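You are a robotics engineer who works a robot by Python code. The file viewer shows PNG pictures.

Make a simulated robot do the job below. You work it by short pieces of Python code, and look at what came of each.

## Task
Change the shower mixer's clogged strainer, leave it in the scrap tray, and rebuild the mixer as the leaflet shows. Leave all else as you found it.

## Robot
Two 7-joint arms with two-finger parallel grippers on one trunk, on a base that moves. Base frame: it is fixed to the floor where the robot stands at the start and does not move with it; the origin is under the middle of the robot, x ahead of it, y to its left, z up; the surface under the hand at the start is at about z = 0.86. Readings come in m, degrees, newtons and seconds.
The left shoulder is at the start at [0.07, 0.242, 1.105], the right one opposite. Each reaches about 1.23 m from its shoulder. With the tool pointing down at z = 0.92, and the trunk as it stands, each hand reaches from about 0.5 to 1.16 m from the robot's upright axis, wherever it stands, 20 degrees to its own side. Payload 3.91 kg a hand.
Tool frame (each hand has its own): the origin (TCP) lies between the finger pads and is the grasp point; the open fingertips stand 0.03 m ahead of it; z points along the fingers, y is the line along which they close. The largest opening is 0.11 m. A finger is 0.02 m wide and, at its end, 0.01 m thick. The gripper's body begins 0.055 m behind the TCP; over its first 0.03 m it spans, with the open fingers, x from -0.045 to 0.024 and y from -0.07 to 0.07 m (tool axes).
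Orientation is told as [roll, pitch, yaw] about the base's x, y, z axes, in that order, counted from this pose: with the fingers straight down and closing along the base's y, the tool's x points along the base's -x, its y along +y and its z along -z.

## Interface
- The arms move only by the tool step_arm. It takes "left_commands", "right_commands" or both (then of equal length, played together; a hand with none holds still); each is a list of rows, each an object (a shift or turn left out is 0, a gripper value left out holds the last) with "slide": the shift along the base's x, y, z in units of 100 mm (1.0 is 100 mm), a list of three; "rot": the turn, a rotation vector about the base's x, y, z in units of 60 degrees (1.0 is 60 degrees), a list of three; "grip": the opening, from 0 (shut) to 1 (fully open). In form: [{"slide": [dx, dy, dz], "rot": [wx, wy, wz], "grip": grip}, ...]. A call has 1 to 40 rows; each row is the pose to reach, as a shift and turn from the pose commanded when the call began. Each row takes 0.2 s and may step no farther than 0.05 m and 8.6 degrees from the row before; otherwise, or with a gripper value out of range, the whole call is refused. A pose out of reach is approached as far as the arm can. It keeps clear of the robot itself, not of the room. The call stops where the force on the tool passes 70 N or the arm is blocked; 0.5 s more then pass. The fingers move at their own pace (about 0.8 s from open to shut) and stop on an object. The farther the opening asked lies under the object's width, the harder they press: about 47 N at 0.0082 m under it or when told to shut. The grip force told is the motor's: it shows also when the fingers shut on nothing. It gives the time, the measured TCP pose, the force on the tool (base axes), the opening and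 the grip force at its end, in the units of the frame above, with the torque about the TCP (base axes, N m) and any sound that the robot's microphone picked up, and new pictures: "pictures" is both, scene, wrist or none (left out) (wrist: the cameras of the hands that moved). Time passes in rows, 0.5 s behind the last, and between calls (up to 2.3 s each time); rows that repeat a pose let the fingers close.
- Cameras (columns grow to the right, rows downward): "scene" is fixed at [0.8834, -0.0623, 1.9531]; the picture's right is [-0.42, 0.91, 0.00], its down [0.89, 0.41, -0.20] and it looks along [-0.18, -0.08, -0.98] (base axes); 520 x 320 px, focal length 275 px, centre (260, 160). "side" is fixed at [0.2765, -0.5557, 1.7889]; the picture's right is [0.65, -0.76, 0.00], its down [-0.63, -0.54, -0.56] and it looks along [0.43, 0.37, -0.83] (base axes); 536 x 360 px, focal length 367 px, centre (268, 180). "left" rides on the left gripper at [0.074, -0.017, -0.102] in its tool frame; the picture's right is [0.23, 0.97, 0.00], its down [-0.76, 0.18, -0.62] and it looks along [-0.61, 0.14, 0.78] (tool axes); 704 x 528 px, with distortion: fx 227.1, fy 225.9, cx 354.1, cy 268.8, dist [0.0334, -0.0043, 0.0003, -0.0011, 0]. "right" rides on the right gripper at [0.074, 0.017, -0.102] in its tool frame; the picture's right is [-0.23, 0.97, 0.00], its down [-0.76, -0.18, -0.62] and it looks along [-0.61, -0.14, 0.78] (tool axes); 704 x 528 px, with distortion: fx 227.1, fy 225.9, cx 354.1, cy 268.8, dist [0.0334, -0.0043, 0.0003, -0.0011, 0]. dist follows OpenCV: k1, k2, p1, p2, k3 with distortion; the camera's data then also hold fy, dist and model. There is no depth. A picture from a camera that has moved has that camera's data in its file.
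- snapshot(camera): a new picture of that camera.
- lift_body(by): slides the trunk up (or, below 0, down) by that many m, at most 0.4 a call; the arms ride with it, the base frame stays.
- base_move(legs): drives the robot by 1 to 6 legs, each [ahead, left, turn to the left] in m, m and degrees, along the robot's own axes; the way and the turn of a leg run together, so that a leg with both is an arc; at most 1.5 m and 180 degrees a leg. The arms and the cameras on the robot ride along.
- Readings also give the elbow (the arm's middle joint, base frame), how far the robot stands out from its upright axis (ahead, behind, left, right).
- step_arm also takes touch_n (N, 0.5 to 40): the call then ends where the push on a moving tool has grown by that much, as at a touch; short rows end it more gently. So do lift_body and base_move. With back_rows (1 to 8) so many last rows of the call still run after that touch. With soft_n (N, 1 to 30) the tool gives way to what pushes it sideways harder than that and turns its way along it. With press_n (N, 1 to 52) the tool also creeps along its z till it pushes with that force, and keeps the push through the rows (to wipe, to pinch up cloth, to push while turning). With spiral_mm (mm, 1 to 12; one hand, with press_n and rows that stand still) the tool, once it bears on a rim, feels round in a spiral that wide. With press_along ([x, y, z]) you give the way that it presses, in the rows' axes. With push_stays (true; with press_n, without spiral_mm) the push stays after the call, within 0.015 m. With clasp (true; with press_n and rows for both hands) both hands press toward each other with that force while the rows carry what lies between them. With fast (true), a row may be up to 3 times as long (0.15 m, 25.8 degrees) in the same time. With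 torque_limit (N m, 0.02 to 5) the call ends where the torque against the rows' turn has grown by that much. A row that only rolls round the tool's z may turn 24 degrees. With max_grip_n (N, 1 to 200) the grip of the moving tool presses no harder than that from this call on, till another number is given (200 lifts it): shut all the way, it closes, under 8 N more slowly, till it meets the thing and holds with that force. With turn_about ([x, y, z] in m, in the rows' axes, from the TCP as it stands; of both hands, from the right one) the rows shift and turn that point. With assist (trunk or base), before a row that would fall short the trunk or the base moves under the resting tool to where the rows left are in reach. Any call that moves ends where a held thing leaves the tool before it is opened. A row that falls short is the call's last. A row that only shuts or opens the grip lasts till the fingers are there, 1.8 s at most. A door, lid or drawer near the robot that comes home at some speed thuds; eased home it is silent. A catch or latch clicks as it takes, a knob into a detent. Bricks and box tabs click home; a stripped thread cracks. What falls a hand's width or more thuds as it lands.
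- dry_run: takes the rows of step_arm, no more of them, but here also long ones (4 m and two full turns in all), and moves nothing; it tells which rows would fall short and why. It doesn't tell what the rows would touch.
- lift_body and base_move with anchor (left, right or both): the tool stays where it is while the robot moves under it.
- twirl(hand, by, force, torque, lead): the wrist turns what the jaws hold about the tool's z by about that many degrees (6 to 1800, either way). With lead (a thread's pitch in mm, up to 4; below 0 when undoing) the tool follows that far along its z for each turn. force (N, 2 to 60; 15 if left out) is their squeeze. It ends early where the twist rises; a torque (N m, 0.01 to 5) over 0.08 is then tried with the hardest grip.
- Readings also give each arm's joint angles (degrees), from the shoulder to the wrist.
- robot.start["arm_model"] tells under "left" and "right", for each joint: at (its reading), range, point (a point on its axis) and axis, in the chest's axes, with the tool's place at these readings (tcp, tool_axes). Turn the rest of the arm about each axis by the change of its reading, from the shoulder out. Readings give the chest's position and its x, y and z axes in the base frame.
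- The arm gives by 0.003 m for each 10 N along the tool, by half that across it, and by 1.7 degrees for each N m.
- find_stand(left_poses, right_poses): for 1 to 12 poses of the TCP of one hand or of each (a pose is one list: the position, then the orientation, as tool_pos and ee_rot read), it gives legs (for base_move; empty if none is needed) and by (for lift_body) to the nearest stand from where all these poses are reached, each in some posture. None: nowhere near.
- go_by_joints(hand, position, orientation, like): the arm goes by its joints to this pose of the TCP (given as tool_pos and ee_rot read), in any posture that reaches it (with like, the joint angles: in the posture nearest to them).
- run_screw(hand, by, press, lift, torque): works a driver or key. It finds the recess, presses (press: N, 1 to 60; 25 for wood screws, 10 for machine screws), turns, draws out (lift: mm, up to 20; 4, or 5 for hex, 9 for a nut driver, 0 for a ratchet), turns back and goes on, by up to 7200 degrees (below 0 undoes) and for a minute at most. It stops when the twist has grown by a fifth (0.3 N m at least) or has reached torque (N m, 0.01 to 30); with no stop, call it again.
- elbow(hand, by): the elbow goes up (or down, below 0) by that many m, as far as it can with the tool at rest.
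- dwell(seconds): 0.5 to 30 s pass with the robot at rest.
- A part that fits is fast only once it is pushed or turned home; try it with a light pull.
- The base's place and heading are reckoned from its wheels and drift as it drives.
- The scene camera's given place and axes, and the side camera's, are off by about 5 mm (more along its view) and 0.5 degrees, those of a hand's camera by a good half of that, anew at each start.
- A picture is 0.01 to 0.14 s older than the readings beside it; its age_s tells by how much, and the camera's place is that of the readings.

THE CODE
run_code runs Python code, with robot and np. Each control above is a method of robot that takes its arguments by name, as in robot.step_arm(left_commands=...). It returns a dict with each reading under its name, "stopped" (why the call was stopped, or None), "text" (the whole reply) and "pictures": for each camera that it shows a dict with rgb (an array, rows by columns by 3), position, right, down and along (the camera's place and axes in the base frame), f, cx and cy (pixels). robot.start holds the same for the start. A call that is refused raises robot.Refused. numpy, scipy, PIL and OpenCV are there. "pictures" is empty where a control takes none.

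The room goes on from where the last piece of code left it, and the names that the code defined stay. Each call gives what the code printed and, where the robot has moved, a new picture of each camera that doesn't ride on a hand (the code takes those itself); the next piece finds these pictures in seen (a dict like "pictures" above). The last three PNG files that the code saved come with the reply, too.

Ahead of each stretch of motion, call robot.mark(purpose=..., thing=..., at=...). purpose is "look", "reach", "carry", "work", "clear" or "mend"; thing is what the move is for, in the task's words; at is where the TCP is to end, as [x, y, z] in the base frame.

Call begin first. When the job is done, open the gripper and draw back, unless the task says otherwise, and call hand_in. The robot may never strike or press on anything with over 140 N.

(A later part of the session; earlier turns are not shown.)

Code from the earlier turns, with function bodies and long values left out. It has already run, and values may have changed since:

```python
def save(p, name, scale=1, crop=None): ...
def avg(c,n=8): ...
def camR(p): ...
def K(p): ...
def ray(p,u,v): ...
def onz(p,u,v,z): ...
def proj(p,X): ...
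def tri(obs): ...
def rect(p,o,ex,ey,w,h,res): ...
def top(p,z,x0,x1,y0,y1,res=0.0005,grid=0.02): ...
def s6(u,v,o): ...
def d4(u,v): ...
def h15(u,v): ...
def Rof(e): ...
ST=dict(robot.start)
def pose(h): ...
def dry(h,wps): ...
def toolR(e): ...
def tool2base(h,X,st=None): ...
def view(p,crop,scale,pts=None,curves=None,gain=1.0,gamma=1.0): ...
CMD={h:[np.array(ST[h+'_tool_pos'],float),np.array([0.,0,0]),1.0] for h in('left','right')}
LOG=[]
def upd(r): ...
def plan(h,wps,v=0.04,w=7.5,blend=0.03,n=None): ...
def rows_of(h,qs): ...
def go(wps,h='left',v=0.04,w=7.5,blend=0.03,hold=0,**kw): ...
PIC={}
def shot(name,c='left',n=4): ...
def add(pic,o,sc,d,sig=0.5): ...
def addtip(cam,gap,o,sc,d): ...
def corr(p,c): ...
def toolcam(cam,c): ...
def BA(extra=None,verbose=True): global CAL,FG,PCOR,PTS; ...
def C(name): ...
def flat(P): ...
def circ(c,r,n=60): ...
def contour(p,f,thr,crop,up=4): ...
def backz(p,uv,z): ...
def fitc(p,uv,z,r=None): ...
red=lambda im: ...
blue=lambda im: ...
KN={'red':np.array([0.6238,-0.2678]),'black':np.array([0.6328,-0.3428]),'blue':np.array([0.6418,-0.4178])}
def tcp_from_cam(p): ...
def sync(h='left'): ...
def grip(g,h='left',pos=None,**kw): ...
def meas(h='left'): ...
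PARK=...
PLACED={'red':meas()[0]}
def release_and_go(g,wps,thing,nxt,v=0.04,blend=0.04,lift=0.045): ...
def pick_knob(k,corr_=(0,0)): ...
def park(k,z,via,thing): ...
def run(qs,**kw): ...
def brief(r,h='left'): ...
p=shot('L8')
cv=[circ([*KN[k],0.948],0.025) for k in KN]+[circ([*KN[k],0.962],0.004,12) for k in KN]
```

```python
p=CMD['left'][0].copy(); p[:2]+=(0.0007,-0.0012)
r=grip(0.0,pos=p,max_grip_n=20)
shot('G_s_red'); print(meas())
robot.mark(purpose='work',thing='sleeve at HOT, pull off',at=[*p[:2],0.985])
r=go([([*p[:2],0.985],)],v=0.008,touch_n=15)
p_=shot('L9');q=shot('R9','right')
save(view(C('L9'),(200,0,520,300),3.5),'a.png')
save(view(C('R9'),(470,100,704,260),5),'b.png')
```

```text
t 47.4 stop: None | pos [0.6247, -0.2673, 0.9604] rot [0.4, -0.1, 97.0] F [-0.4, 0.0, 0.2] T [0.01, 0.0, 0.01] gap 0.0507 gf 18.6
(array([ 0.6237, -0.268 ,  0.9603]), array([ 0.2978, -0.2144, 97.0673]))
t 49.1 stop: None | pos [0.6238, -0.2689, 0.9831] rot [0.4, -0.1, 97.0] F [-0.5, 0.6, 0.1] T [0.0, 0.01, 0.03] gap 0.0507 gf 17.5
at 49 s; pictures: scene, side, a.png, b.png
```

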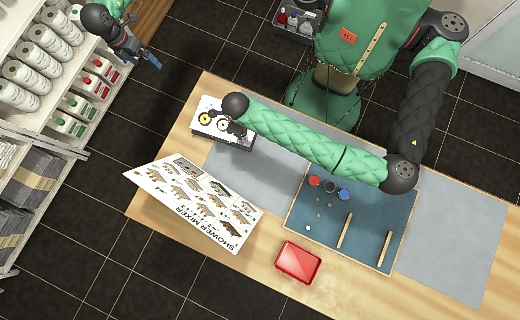

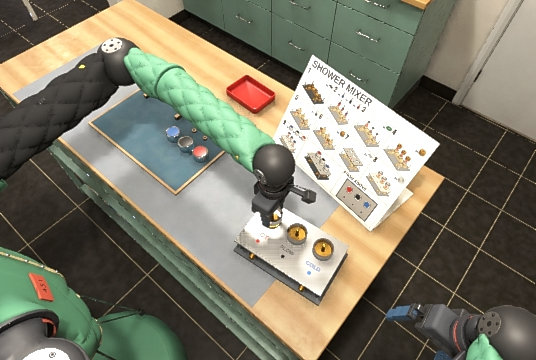

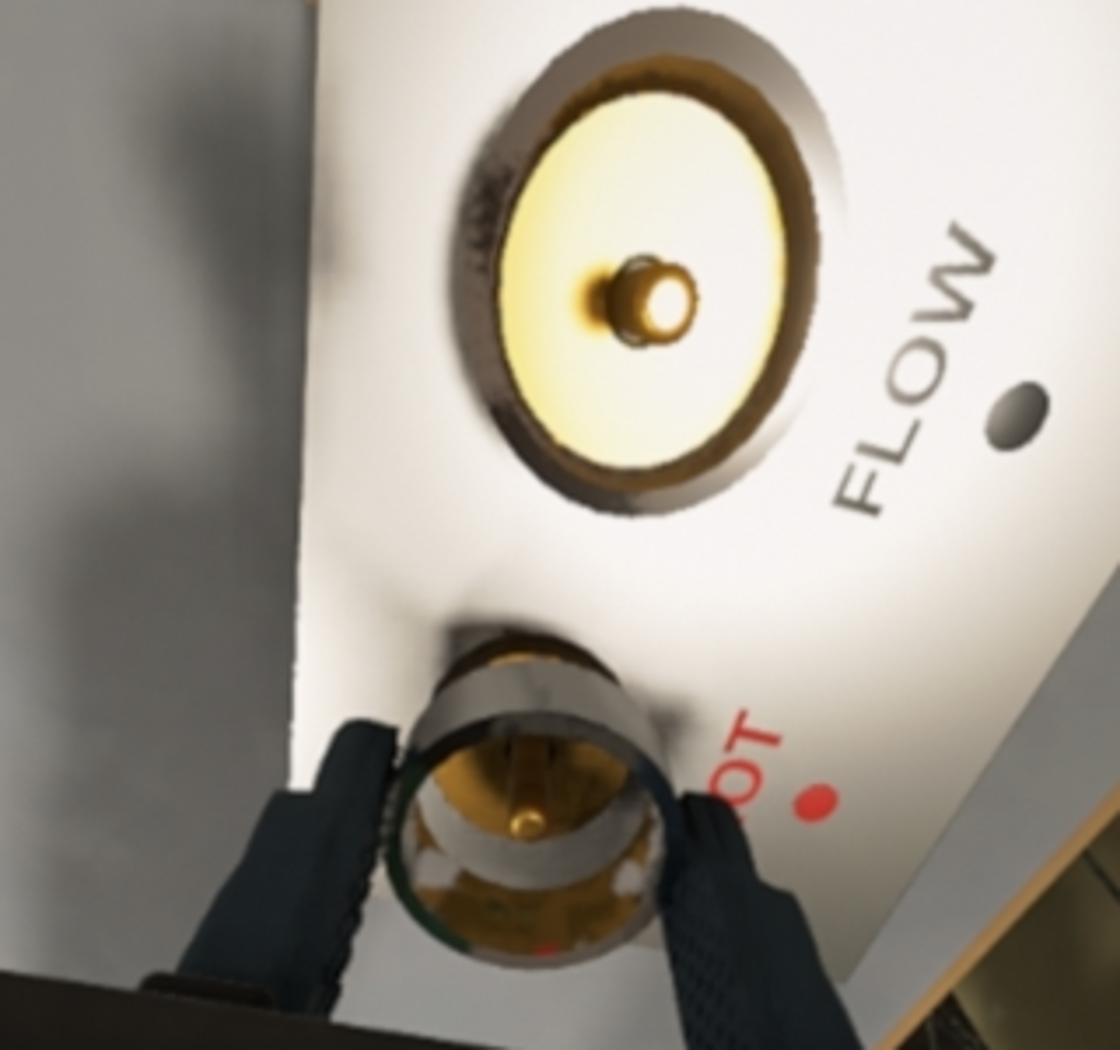

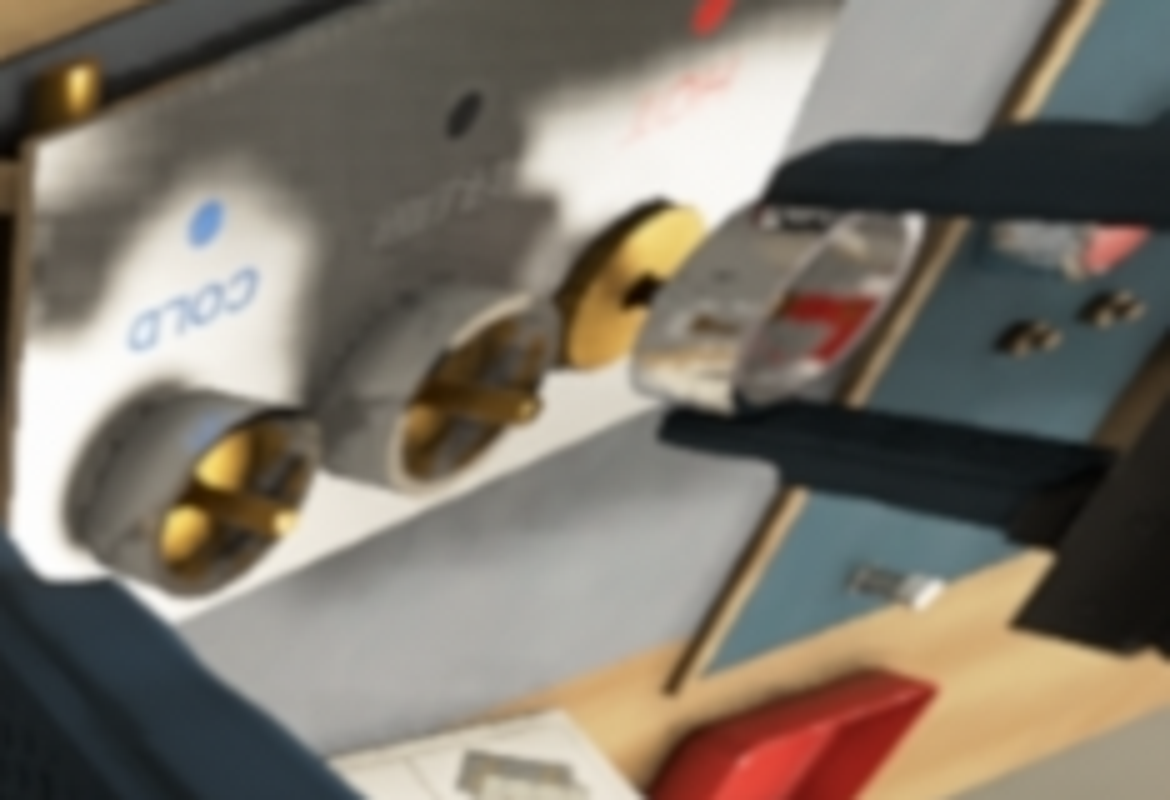

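```python
p=CMD['left'][0].copy()
r=park('s_red',0.905,[([*p[:2],1.03],),([0.61,-0.15,1.02],)],'sleeve from HOT')
assert r['stopped']
r=release_and_go(0.62,[([0.61,-0.1,1.015],),([*KN['black'],1.015],),([*(KN['black']+[0.0005,-0.001]),0.959],)],'sleeve from HOT','sleeve at FLOW',lift=0.055,blend=0.025)
print(meas())
p=shot('L10')
cv=[circ([*KN[k],0.948],0.025) for k in KN]+[circ([*KN[k],0.962],0.004,12) for k in KN]
save(view(C('L10'),(200,0,520,300),3.5,curves=cv),'a.png')
```

```text
t 52.9 stop: None | pos [0.5925, 0.0649, 0.9072] rot [0.1, 0.0, 96.9] F [-0.2, 0.5, -0.3] T [0.05, -0.02, -0.02] gap 0.0507 gf 18.3
t 54.3 stop: stopped in row 5 (left hand): the force on the tool changed by as much as was asked; the commanded pose now lies on the row's line, as far along as the tool got | pos [0.5896, 0.0648, 0.9017] rot [0.2, 0.1, 96.9] F [0.4, 0.2, 0.8] T [0.0, -0.02, -0.05] gap 0.0507 gf 18.1
placed [0.5898 0.0642 0.9023]
t 54.9 stop: None | pos [0.5897, 0.0646, 0.9021] rot [0.2, 0.0, 96.9] F [0.6, -0.3, 0.0] T [-0.02, -0.01, -0.01] gap 0.0688 gf 0.0
t 58.9 stop: None | pos [0.6329, -0.3436, 0.9596] rot [0.2, 0.0, 96.9] F [0.3, 0.4, -0.5] T [0.03, 0.02, -0.02] gap 0.0688 gf 0.0
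(array([ 0.6328, -0.3439,  0.9598]), array([ 0.2398, -0.1433, 97.0327]))
at 59 s; pictures: scene, side, a.png
```

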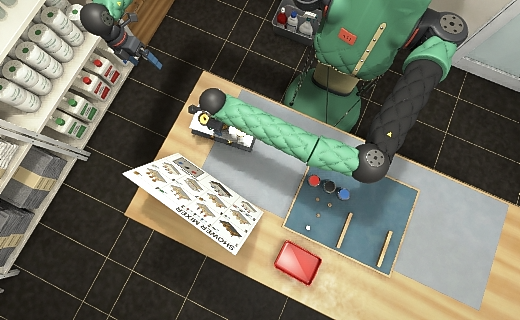

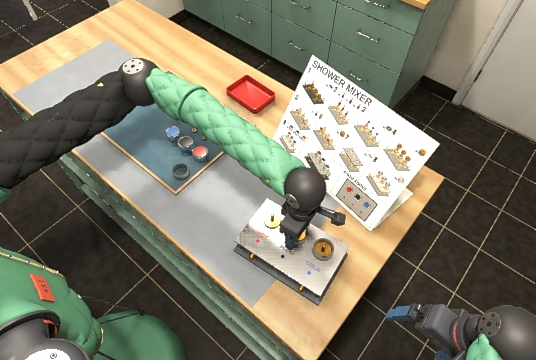

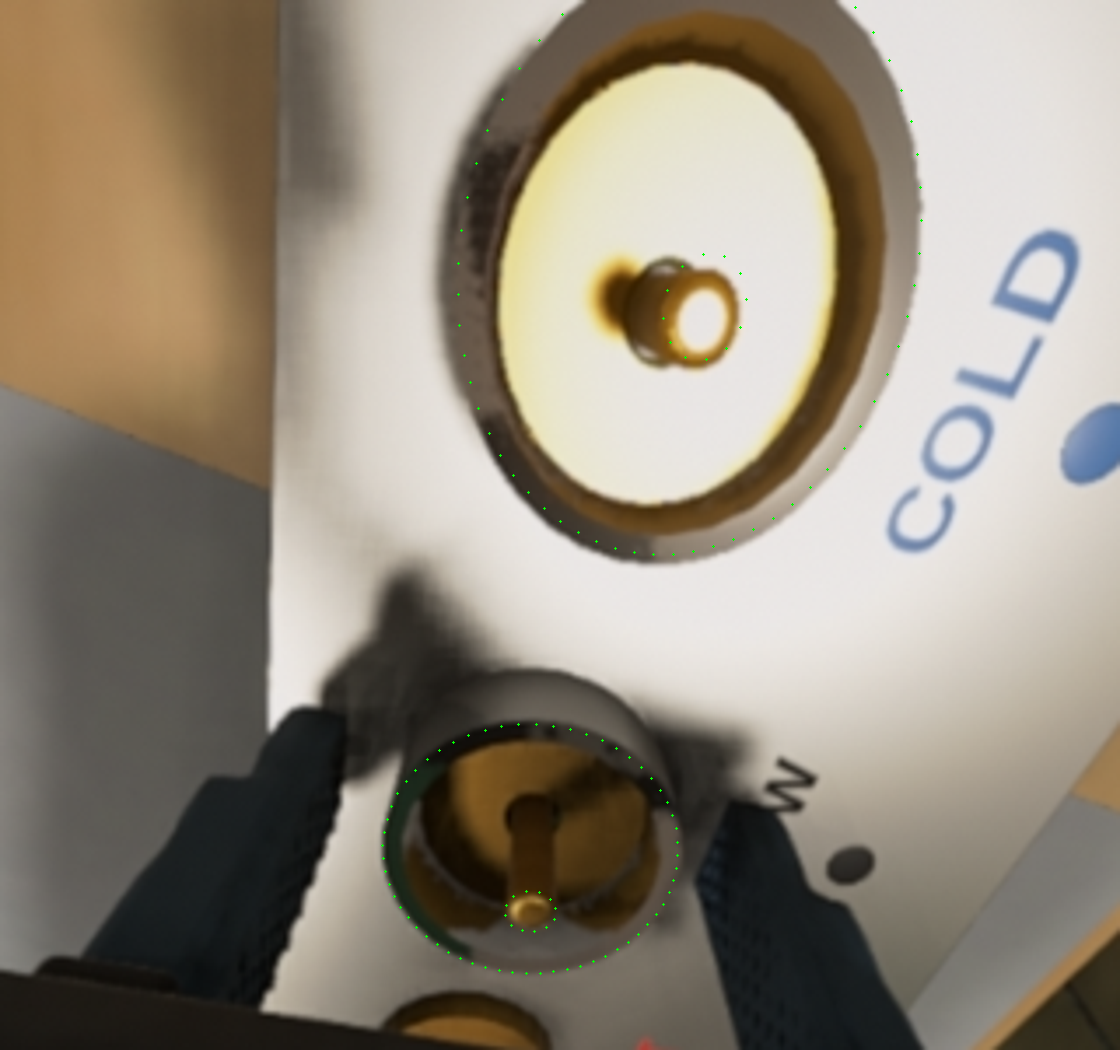

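```python
def pick_sleeve(k,name,corr_=(0,0)):
    p=CMD['left'][0].copy(); p[:2]+=corr_
    r=grip(0.0,pos=p if np.any(corr_) else None,max_grip_n=20)
    assert 0.048<r['left_finger_gap']<0.053
    shot('G_s_'+k); print(meas())
    robot.mark(purpose='work',thing=name+', pull off',at=[*p[:2],0.975])
    r=go([([*p[:2],0.975],)],v=0.008,touch_n=15)
    assert not r['stopped']
    return p
p=pick_sleeve('black','sleeve at FLOW')
r=park('s_black',0.9025,[([*p[:2],1.035],),([0.61,-0.15,1.025],)],'sleeve from FLOW')
assert r['stopped']
r=release_and_go(0.62,[([0.61,-0.1,1.015],),([*KN['blue'],1.015],),([*KN['blue'],0.959],)],'sleeve from FLOW','sleeve at COLD',lift=0.055,blend=0.025)
print(meas())
p=shot('L11')
cv=[circ([*KN[k],0.948],0.025) for k in KN]+[circ([*KN[k],0.962],0.004,12) for k in KN]
save(view(C('L11'),(200,0,520,300),3.5,curves=cv),'a.png')
save(view(shot('R11','right'),(430,40,704,280),4),'b.png')
```

```text
t 60.8 stop: None | pos [0.6329, -0.3448, 0.961] rot [0.3, -0.1, 97.1] F [-1.4, 0.4, 1.5] T [0.01, -0.02, 0.01] gap 0.0506 gf 17.5
(array([ 0.6334, -0.3442,  0.9615]), array([ 0.3603, -0.0068, 96.9821]))
t 62.1 stop: None | pos [0.6334, -0.3454, 0.975] rot [0.3, -0.1, 97.1] F [0.0, -0.6, -0.3] T [-0.02, 0.03, 0.0] gap 0.0506 gf 18.0
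t 66.8 stop: None | pos [0.5911, 0.1253, 0.9051] rot [0.2, -0.1, 97.1] F [-0.2, -0.3, -0.1] T [-0.01, -0.04, -0.01] gap 0.0506 gf 17.3
t 67.9 stop: stopped in row 3 (left hand): the force on the tool changed by as much as was asked; the commanded pose now lies on the row's line, as far along as the tool got | pos [0.5914, 0.1256, 0.9037] rot [0.2, -0.1, 97.1] F [-0.4, -0.3, 0.8] T [-0.05, 0.04, 0.0] gap 0.0506 gf 16.8
placed [0.5908 0.1259 0.9039]
t 68.4 stop: None | pos [0.5917, 0.1266, 0.9027] rot [0.3, -0.1, 97.1] F [0.0, 0.3, -0.5] T [-0.04, 0.0, 0.0] gap 0.0676 gf 0.1
t 72.5 stop: None | pos [0.641, -0.4207, 0.9584] rot [0.2, -0.1, 97.1] F [-0.6, -0.6, 0.4] T [-0.03, -0.03, 0.01] gap 0.0676 gf 0.1
(array([ 0.6418, -0.4208,  0.9593]), array([ 0.2444, -0.2008, 96.9049]))
at 72 s; pictures: scene, side, a.png, b.png
```

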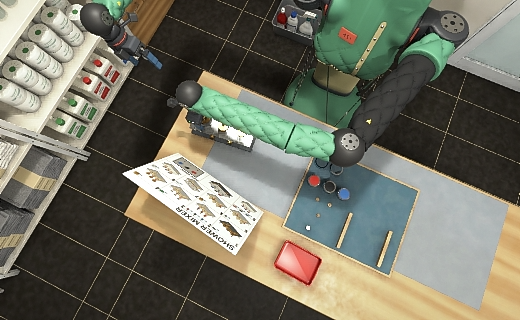

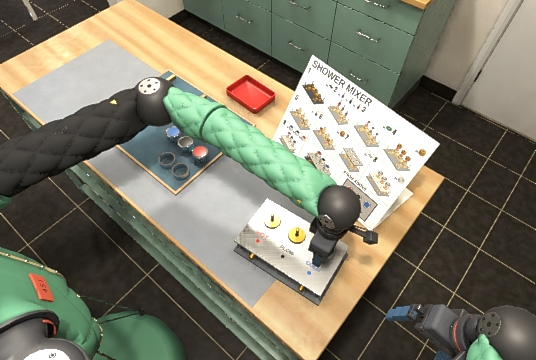

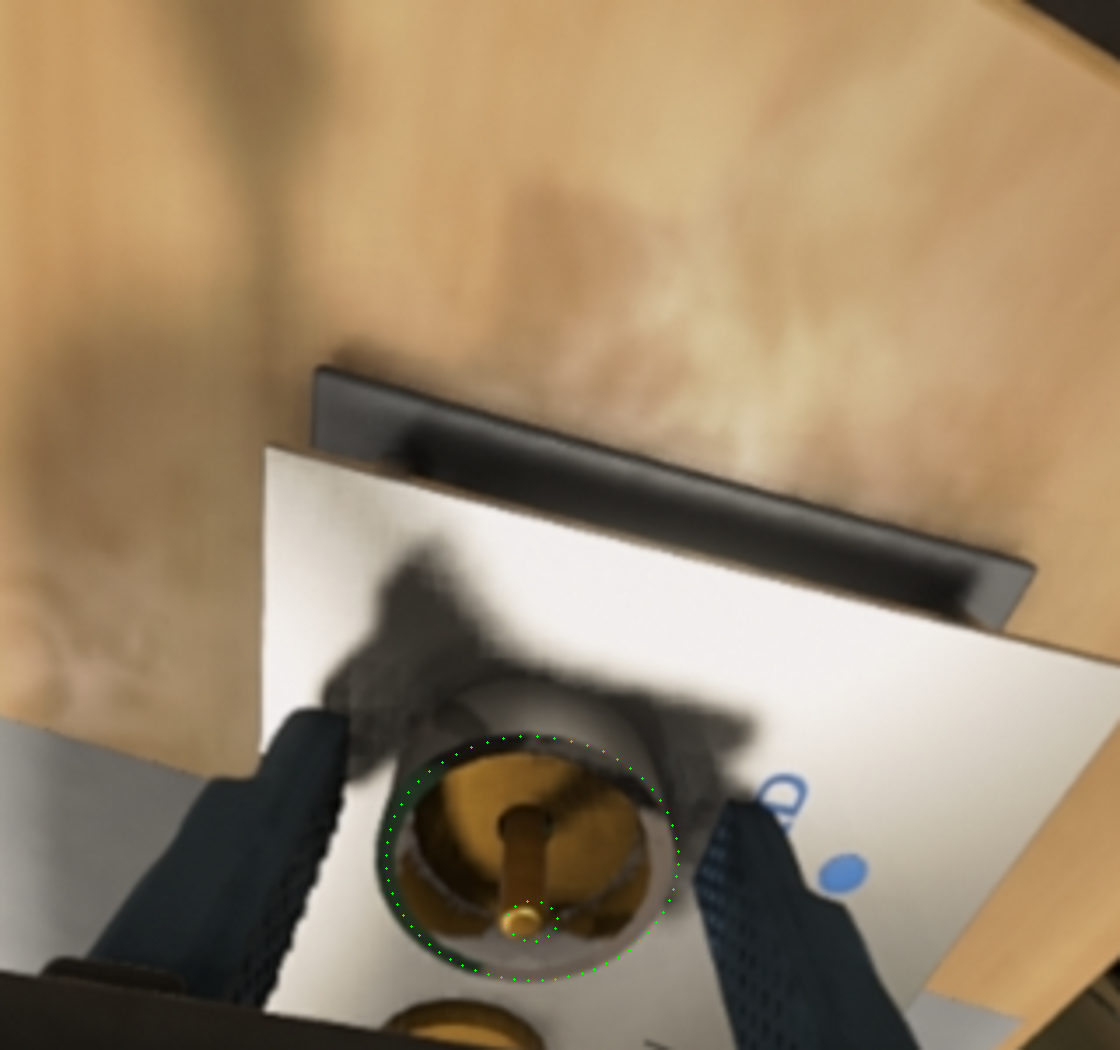

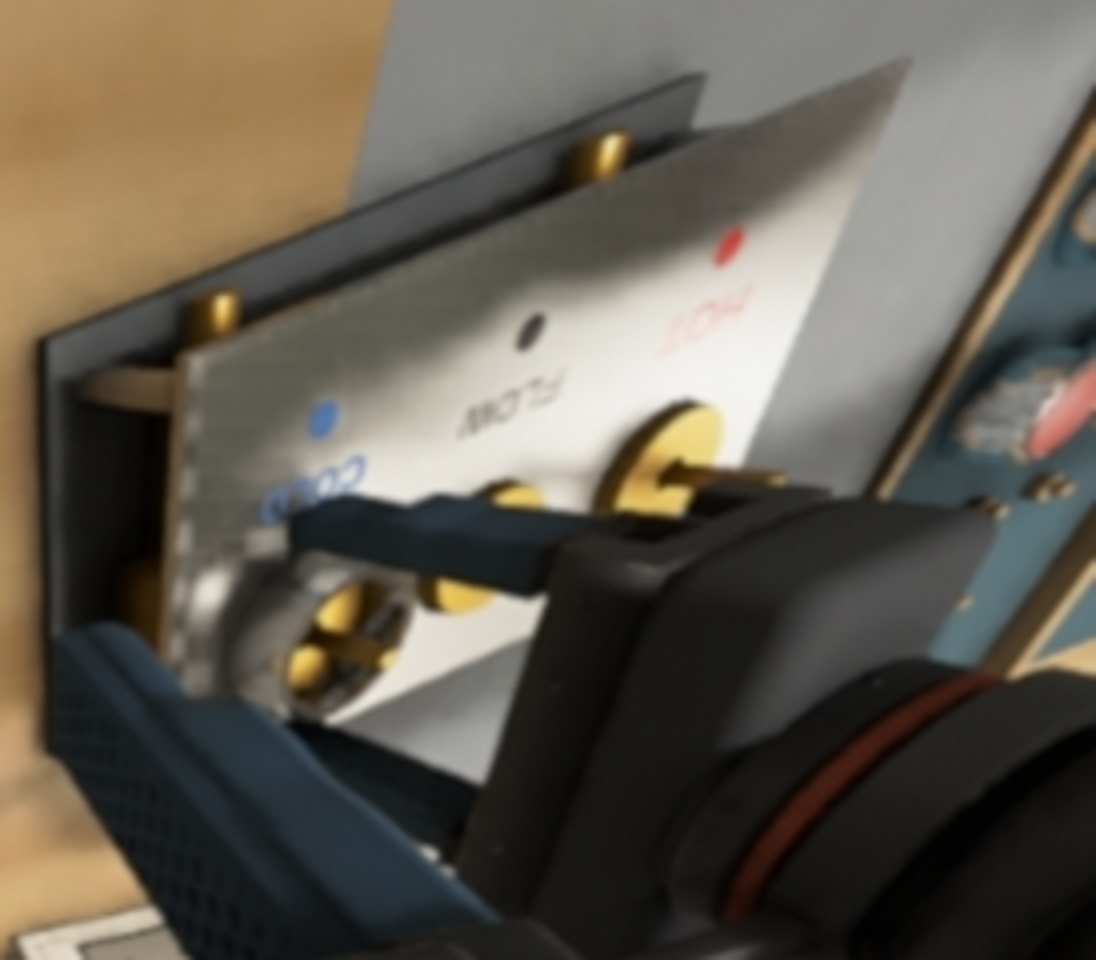

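```python
p=pick_sleeve('blue','sleeve at COLD',(0.0005,0.0025))
r=park('s_blue',0.9025,[([*p[:2],1.035],),([0.61,-0.15,1.025],)],'sleeve from COLD')
q=shot('R12','right'); s=shot('S12','scene'); d=shot('D12','side')
save(view(C('R12'),(430,40,704,280),4),'a.png')
save(view(C('D12'),(225,190,360,315),8),'b.png')
save(PIC['P_s_blue'],'c.png',1.5)
```

```text
t 74.1 stop: None | pos [0.6429, -0.4169, 0.9589] rot [0.2, -0.2, 97.1] F [-0.1, -0.8, 2.0] T [-0.01, 0.02, -0.03] gap 0.0505 gf 17.9
(array([ 0.6428, -0.4173,  0.9592]), array([ 0.2058, -0.2228, 96.985 ]))
t 75.8 stop: None | pos [0.642, -0.4163, 0.9765] rot [0.1, -0.2, 97.0] F [-0.6, 0.3, -1.0] T [0.01, 0.0, -0.01] gap 0.0505 gf 17.2
t 80.8 stop: None | pos [0.5911, 0.1893, 0.9084] rot [0.1, -0.2, 97.0] F [-0.1, 0.6, 0.1] T [0.0, 0.02, 0.0] gap 0.0505 gf 17.5
t 82.2 stop: stopped in row 4 (left hand): the force on the tool changed by as much as was asked; the commanded pose now lies on the row's line, as far along as the tool got | pos [0.5916, 0.1901, 0.9024] rot [0.2, -0.1, 97.0] F [0.1, 0.0, 0.3] T [0.0, -0.03, 0.01] gap 0.0505 gf 18.0
placed [0.5913 0.1896 0.9025]
at 82 s; pictures: scene, side, a.png, b.png, c.png
```

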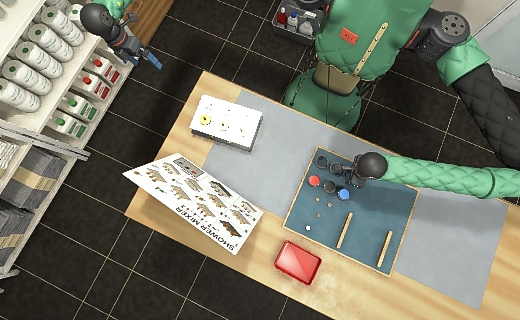

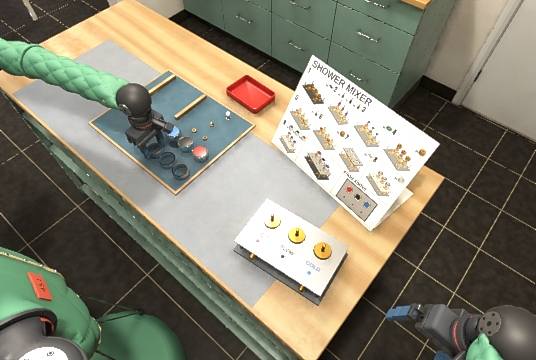

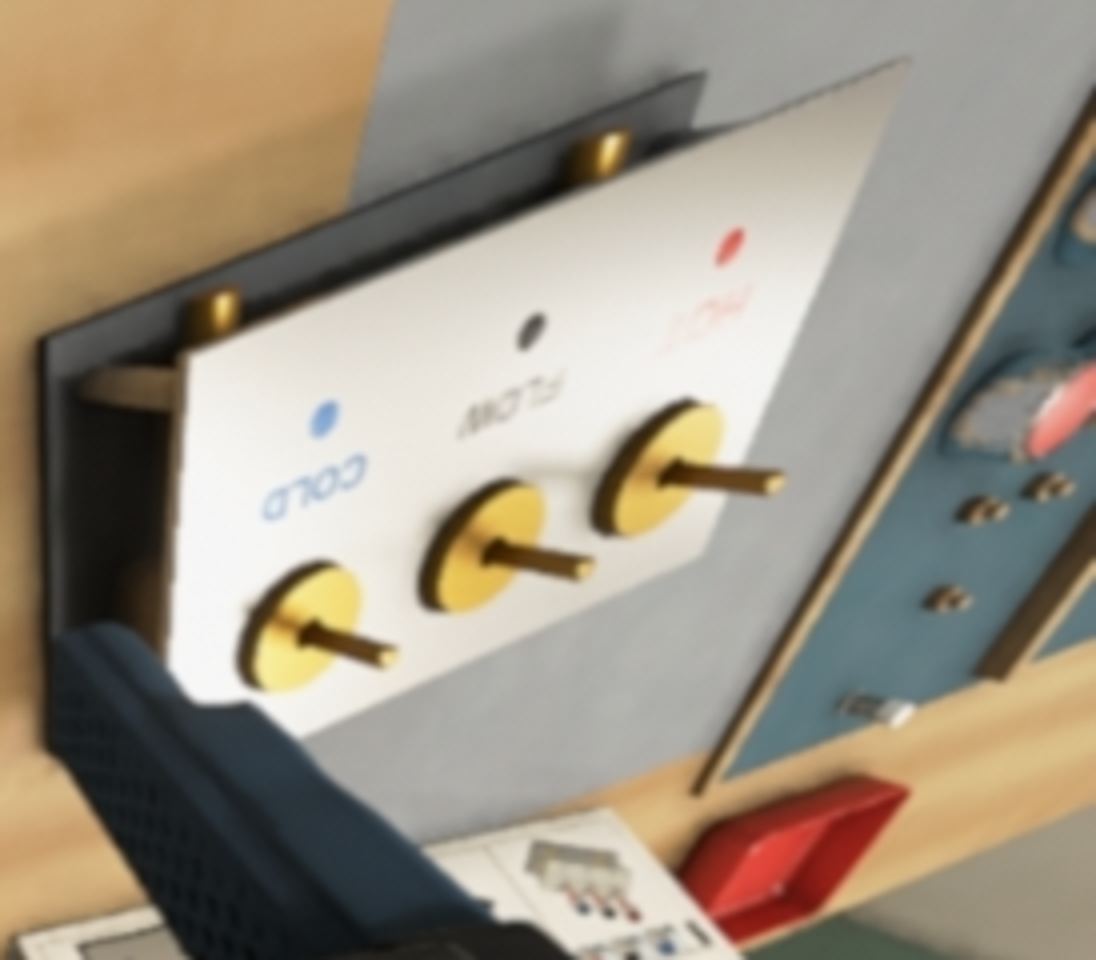

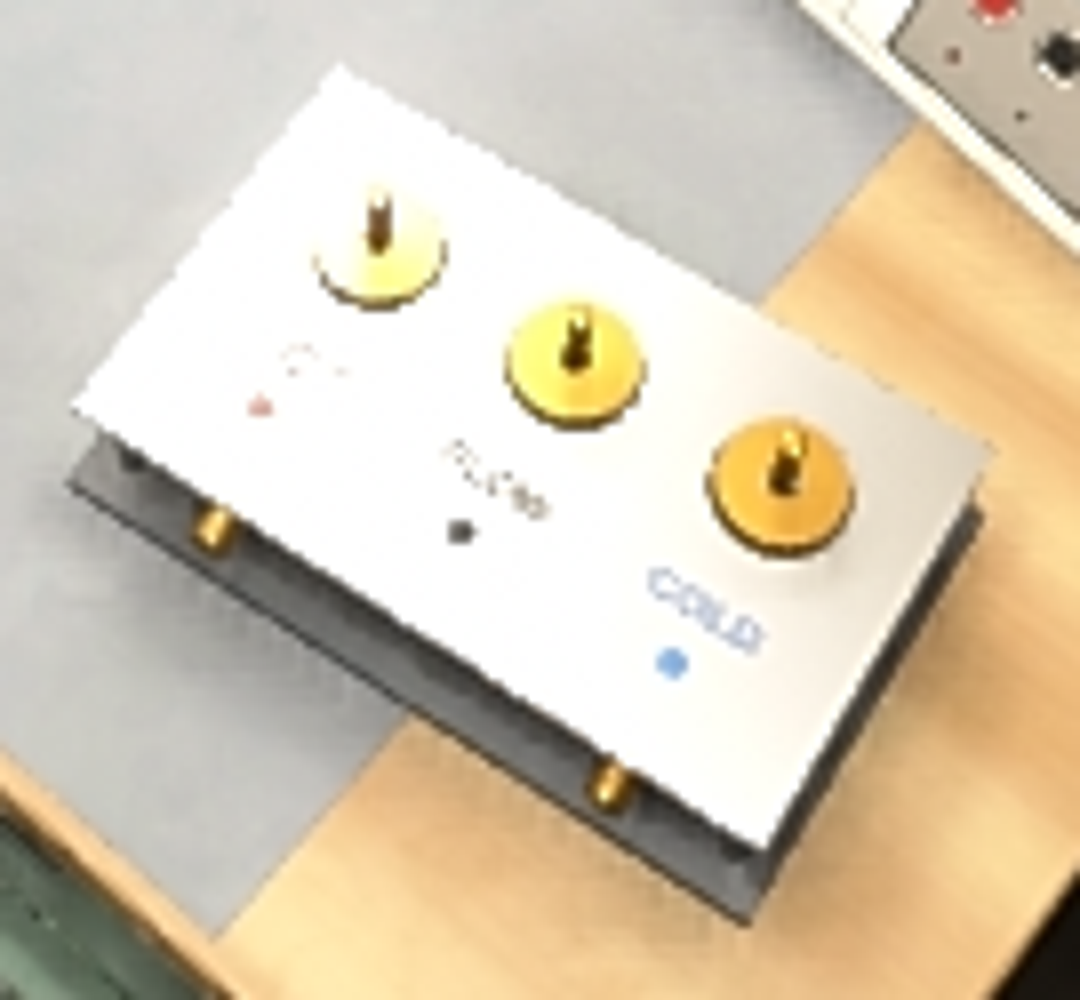

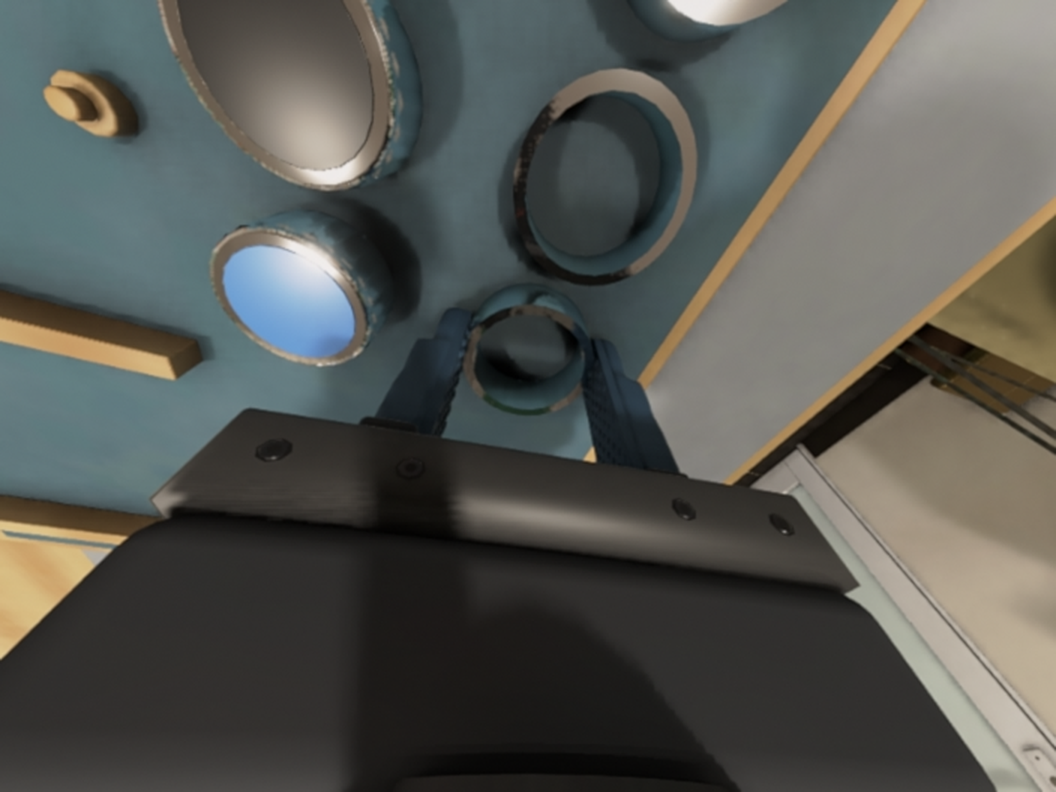

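```python
save(view(PIC['P_s_blue'],(0,180,150,280),8),'a.png')
save(view(PIC['P_black'],(20,250,170,320),8),'b.png')
save(view(PIC['left0'],(385,220,535,310),8),'c.png')
```

```text
at 82 s; pictures: a.png, b.png, c.png
```

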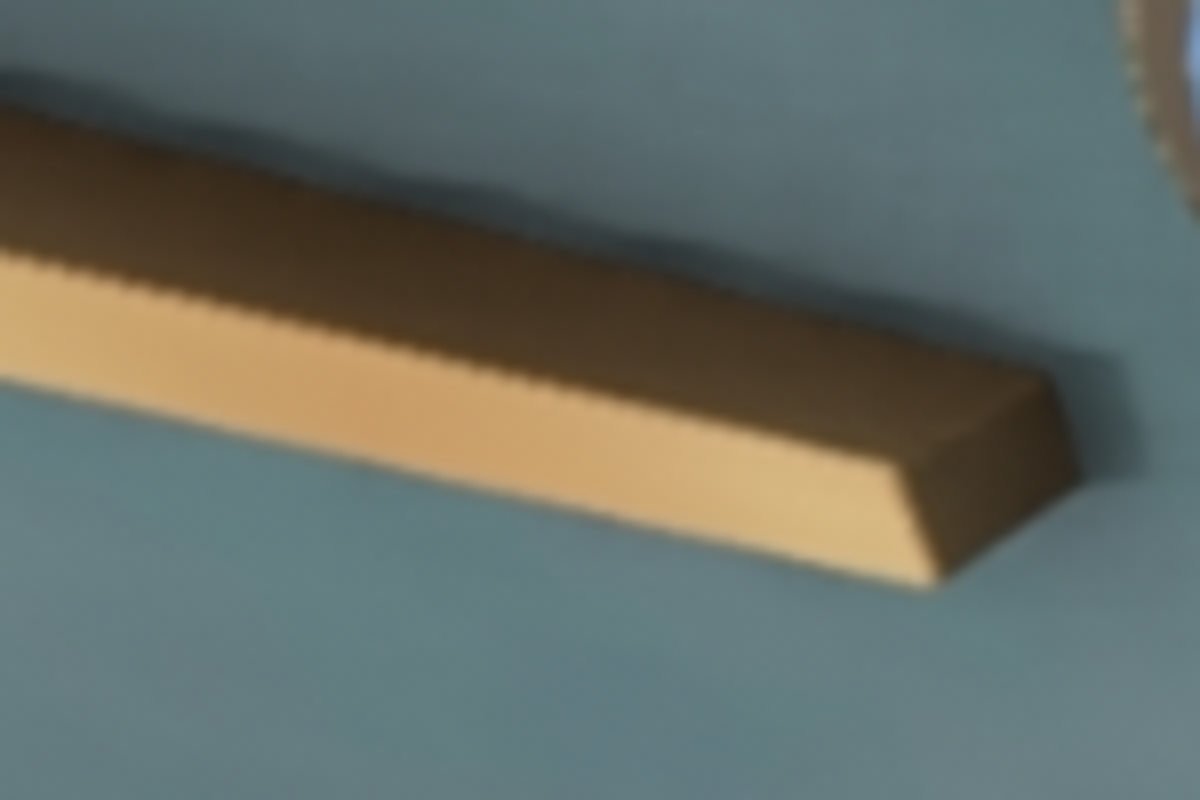

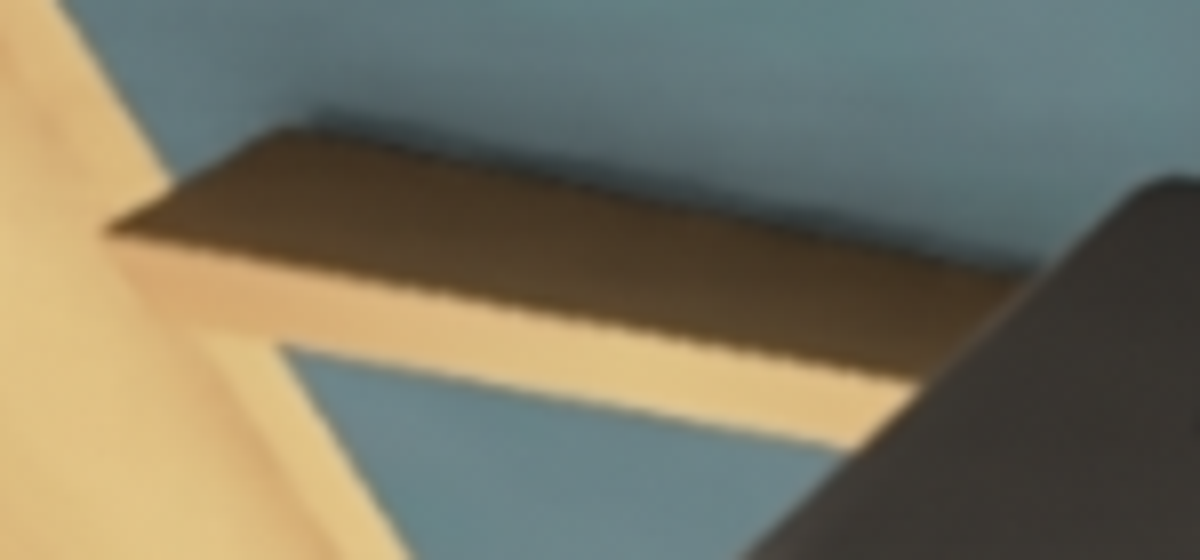

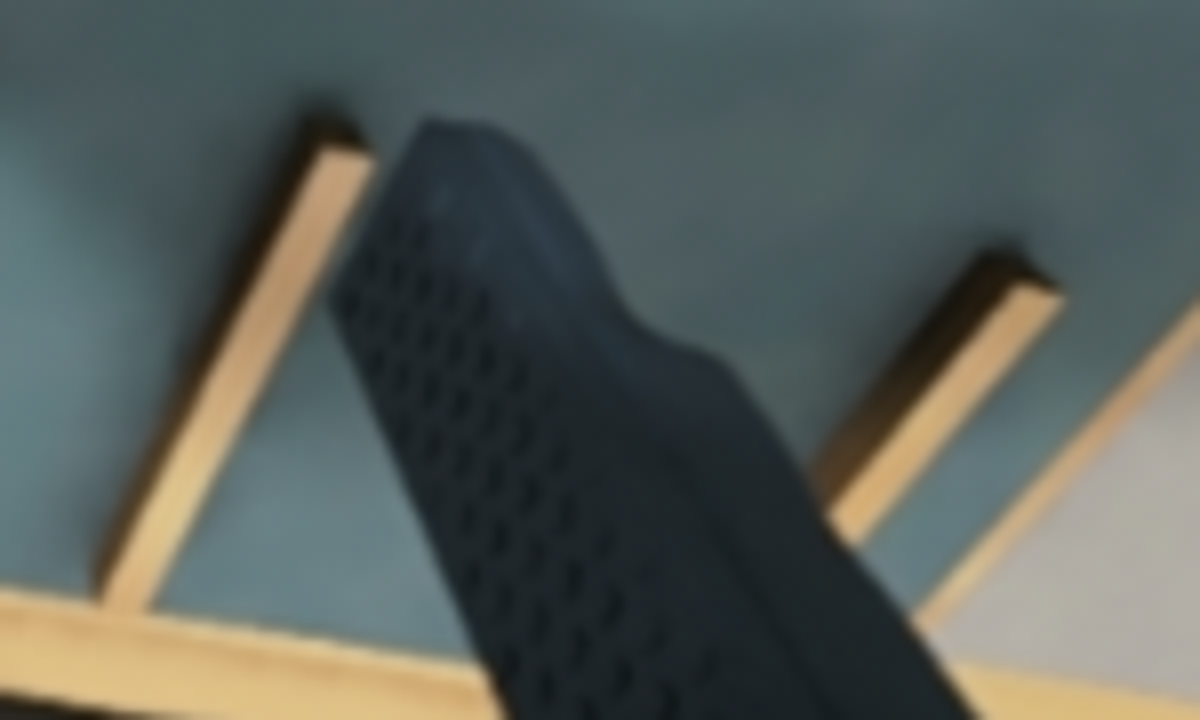

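```python
add('P_s_blue',(0,180),8,dict(ra=(895,463),rb=(937,588),rc=(1047,372)))
add('left0',(385,220),8,dict(ra=(322,146),rb=(377,155),rc=(303,114)))
add('P_s_blue',(0,0),1.5,dict(st2=(63,103)),0.8)
add('P_black',(0,0),1.5,dict(st1=(383,246),st2=(373,360),st3=(210,259),mnr=(1014,202)),0.8)
add('L5',(0,170),5,dict(st1=(1256,455),st3=(825,480)))
add('L5',(290,170),5,dict(mnr=(1380,336)))
add('L7',(200,20),3.5,dict(pfr=(313,343),pnr=(1086,549),db=(817,736),dk=(700,961),bfr=(348,282),bnr=(994,466)))
add('L6',(220,20),4,dict(dk=(855,826),dr=(719,1087),db=(1090,378)))
add('L2',(220,60),4,dict(dr=(854,668),dk=(1088,224)))
add('L4',(220,60),4,dict(dr=(813,598),dk=(995,208),pnl=(850,790)))
add('L8',(200,0),3.5,dict(dr=(856,851),s_r=(530,890),s_k=(708,270)))
add('L10',(200,0),3.5,dict(dk=(851,865),s_k=(529,909),s_b=(701,318)))
add('L11',(200,0),3.5,dict(db=(843,873),pfr=(266,445),s_b=(520,920),bfr=(316,370),bnr=(1037,569)))
add('R12',(430,40),4,dict(s_r=(776,482),s_k=(584,568),s_b=(388,655),db=(323,419),dk=(530,331),dr=(730,246),pnr=(188,358),pnl=(910,60)))
BA(flat)
for k in('ra','rb','rc','r2n','r1f','pfl','pfr','pnl','pnr','s_r','s_k','s_b','db','dk','dr','bnr','bfr','bnl','st1','mnr'): print(k,PTS[k])
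print({k:np.round(v[:3]*1000,1).tolist() for k,v in PCOR.items()})
```

```text
cost 43.030021521295545 414 FG [ 0.0008  0.0013 -0.0003]
scene [-0.5664  1.2113  1.0996] [0.0823 0.186  0.3937]
side [-0.3218  1.8416  9.4233] [0.2252 0.1089 0.1479]
left [0.8819 2.0418 1.5299] [ 0.1663 -0.0349  0.1397]
right [-0.2828  1.1112  1.6915] [-0.0401 -0.0366  0.0432]
L1 {}
L10 {}
L11 {}
L2 {}
L4 {}
L5 {}
L6 {}
L7 {}
L8 {}
P_black {'st2': [0.1, 1.9]}
P_s_blue {}
R1 {}
R12 {}
left0 {'r1n': [0.2, 1.1]}
right0 {}
scene0 {'pfr': [-1.1, 0.1]}
side0 {'r1n': [-0.2, 1.2]}
[[-0.0, 0.0], [-0.2, 0.5], [0.0, 0.3], [0.3, 0.4], [0.5, 0.2], [-0.3, 0.2], [-0.1, -0.1], [-0.3, -0.3], [-0.0, -0.2], [-0.1, -0.2], [-0.3, -0.5]]
ra [0.7243 0.2358 0.8851]
rb [0.7237 0.2471 0.8858]
rc [0.7247 0.2364 0.8702]
r2n [0.7243 0.4042 0.8803]
r1f [0.8655 0.2464 0.8825]
pfl [ 0.6675 -0.2131  0.9247]
pfr [ 0.6969 -0.4606  0.9246]
pnl [ 0.5191 -0.2319  0.9246]
pnr [ 0.5493 -0.4792  0.9244]
s_r [ 0.6242 -0.2676  0.9609]
s_k [ 0.6332 -0.3432  0.9612]
s_b [ 0.6418 -0.4172  0.9606]
db [ 0.5753 -0.4257  0.9247]
dk [ 0.5663 -0.3509  0.9246]
dr [ 0.5573 -0.2763  0.9247]
bnr [ 0.5454 -0.4839  0.8693]
bfr [ 0.7028 -0.464   0.865 ]
bnl [ 0.5143 -0.2278  0.8693]
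st1 [0.7322 0.1086 0.8804]
mnr [0.53   0.023  0.8671]
{'L1': [0.2, -0.2, -0.1], 'L10': [-0.3, -0.1, 0.1], 'L11': [1.1, 0.0, 0.5], 'L2': [0.2, -0.1, -0.4], 'L4': [-0.2, 0.3, 0.2], 'L5': [-0.1, -0.2, -0.2], 'L6': [0.2, 0.0, -0.2], 'L7': [-0.2, -0.2, -0.3], 'L8': [-0.2, 0.2, 0.3], 'P_black': [0.1, 0.5, 0.7], 'P_s_blue': [0.1, -0.5, -0.2], 'R1': [0.1, -0.1, -0.0], 'R12': [-0.0, -0.0, -0.1], 'left0': [0.1, 0.2, 0.0], 'right0': [0.0, 0.2, 0.0]}
at 82 s; pictures: none, as the robot has not moved
```

```python
KN={'red':np.array([0.6241,-0.2678]),'black':np.array([0.6331,-0.3426]),'blue':np.array([0.6421,-0.4174])}
PC=np.array([0.6082,-0.3462,0.9216])  # centre of the plate's underside
th=6.9; EX=np.array([np.cos(np.radians(th)),np.sin(np.radians(th)),0]); EY=np.array([-EX[1],EX[0],0]); UP=np.array([0,0,1.])
EC={'left':[0,10,90+th],'right':[0,10,-90+th]}
SG={'left':1,'right':-1}
def clasp_pose(h,pc,off=0.0,dz=0.0):
    Rt=toolR(EC[h]); edge=np.array(pc)+SG[h]*(0.125+off)*EY+dz*UP
    return edge-Rt@np.array([0.0098,0,0.0215])
for h in SG: print(h,clasp_pose(h,PC),toolR(EC[h]).T)
RC=np.array([0.795,0.323,0.885])
def rows_abs(h,wps):
    p0,e0,_=CMD[h]
    return [{'slide':((np.array(p)-p0)*10).tolist(),'rot':((Rof(e)*Rof(e0).inv()).as_rotvec(degrees=True)/60).tolist()} for p,e in wps]
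path=[(PC,0.006,0.06),(PC,0.006,0),(PC,0,0.06),((PC+RC)/2,0,0.07),(RC,0,0.05),(RC,0,0)]
r=robot.dry_run(**{h+'_commands':rows_abs(h,[(clasp_pose(h,*a),EC[h]) for a in path]) for h in SG}); print(r['text'])
print(CMD, meas('right'))
```

```text
left [ 0.5916 -0.2088  0.9411] [[ 0.1183 -0.9777  0.1736]
 [-0.9928 -0.1201  0.    ]
 [ 0.0209 -0.1724 -0.9848]]
right [ 0.6248 -0.4836  0.9411] [[-0.1183  0.9777  0.1736]
 [ 0.9928  0.1201  0.    ]
 [-0.0209  0.1724 -0.9848]]
every row is in reach
{'left': [array([0.59  , 0.19  , 0.9024]), array([ 0.,  0., 97.]), 0.0], 'right': [array([ 0.57, -0.68,  1.06]), array([20.,  0.,  5.]), 1.0]} (array([ 0.5709, -0.6775,  1.0614]), array([20.0196,  0.0487,  4.9729]))
at 82 s; pictures: scene, side
```

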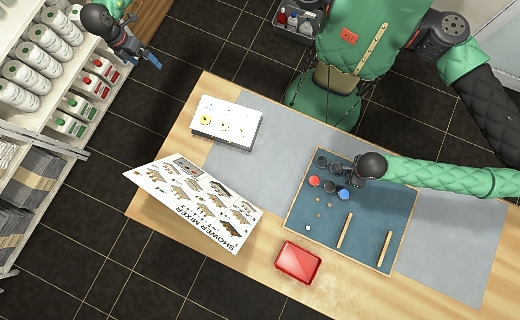

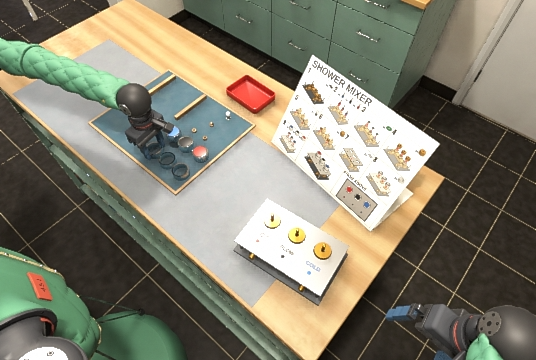

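```python
def go2(wl,wr,v=0.04,blend=0.03,hold=0,**kw):
    ql=plan('left',wl,v,7.5,blend);qr=plan('right',wr,v,7.5,blend);n=max(len(ql),len(qr))
    ql=plan('left',wl,v,7.5,blend,n=n);qr=plan('right',wr,v,7.5,blend,n=n)
    return run({'left':ql+[ql[-1]]*hold,'right':qr+[qr[-1]]*hold},**kw)
p=CMD['left'][0].copy()
robot.mark(purpose='clear',thing='sleeve from COLD',at=[*p[:2],0.96])
grip(0.62)
sync('right')
robot.mark(purpose='reach',thing='cover plate, both short edges',at=clasp_pose('left',PC,0.007).tolist())
r=go2([([*p[:2],0.965],),(clasp_pose('left',PC,0.035,0.03),EC['left'],0.75),(clasp_pose('left',PC,0.007),)],
      [(clasp_pose('right',PC,0.035,0.03),EC['right'],0.75),(clasp_pose('right',PC,0.007),)],blend=0.025)
for h in SG: print(h,meas(h),clasp_pose(h,PC,0.007),ST[h+'_joint angles'])
shot('L13');shot('R13','right')
def rectpts(c,hx=0.075,hy=0.125,n=30):
    t=np.linspace(-1,1,n)[:,None]
    return np.vstack([c+s*hx*EX+t*hy*EY for s in(1,-1)]+[c+s*hy*EY+t*hx*EX for s in(1,-1)])
cv=[rectpts(PC+0.003*UP)]+[circ([*KN[k],0.961],0.004,12) for k in KN]
save(view(C('L13'),(130,0,580,330),2.6,curves=cv),'a.png')
save(view(C('R13'),(130,0,580,330),2.6,curves=cv),'b.png')
```

```text
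t 82.7 stop: None | pos [0.5913, 0.1897, 0.9023] rot [0.2, -0.2, 97.0] F [0.3, -0.1, 1.0] T [0.01, -0.03, 0.02] gap 0.0675 gf 0.0
t 87.2 stop: None | pos [0.5902, -0.2022, 0.9408] rot [0.3, 9.8, 97.1] F [0.2, -1.1, -0.4] T [0.02, 0.01, -0.02] gap 0.0817 gf 0.1
t 87.2 stop: None | pos [0.6261, -0.4897, 0.9408] rot [-0.3, 10.2, -83.3] F [0.5, -0.9, -0.8] T [0.0, 0.02, 0.04] gap 0.0832 gf 0.1
left (array([ 0.5902, -0.2035,  0.9415]), array([ 0.335 ,  9.8533, 97.0892])) [ 0.5907 -0.2019  0.9411] [90.6, 13.6, -88.0, 110.9, -91.4, 82.0, 14.6]
right (array([ 0.6255, -0.49  ,  0.9408]), array([ -0.2919,  10.2671, -83.3652])) [ 0.6257 -0.4905  0.9411] [57.8, 79.0, -51.3, 115.8, -83.5, 94.0, -61.2]
at 87 s; pictures: scene, side, a.png, b.png
```

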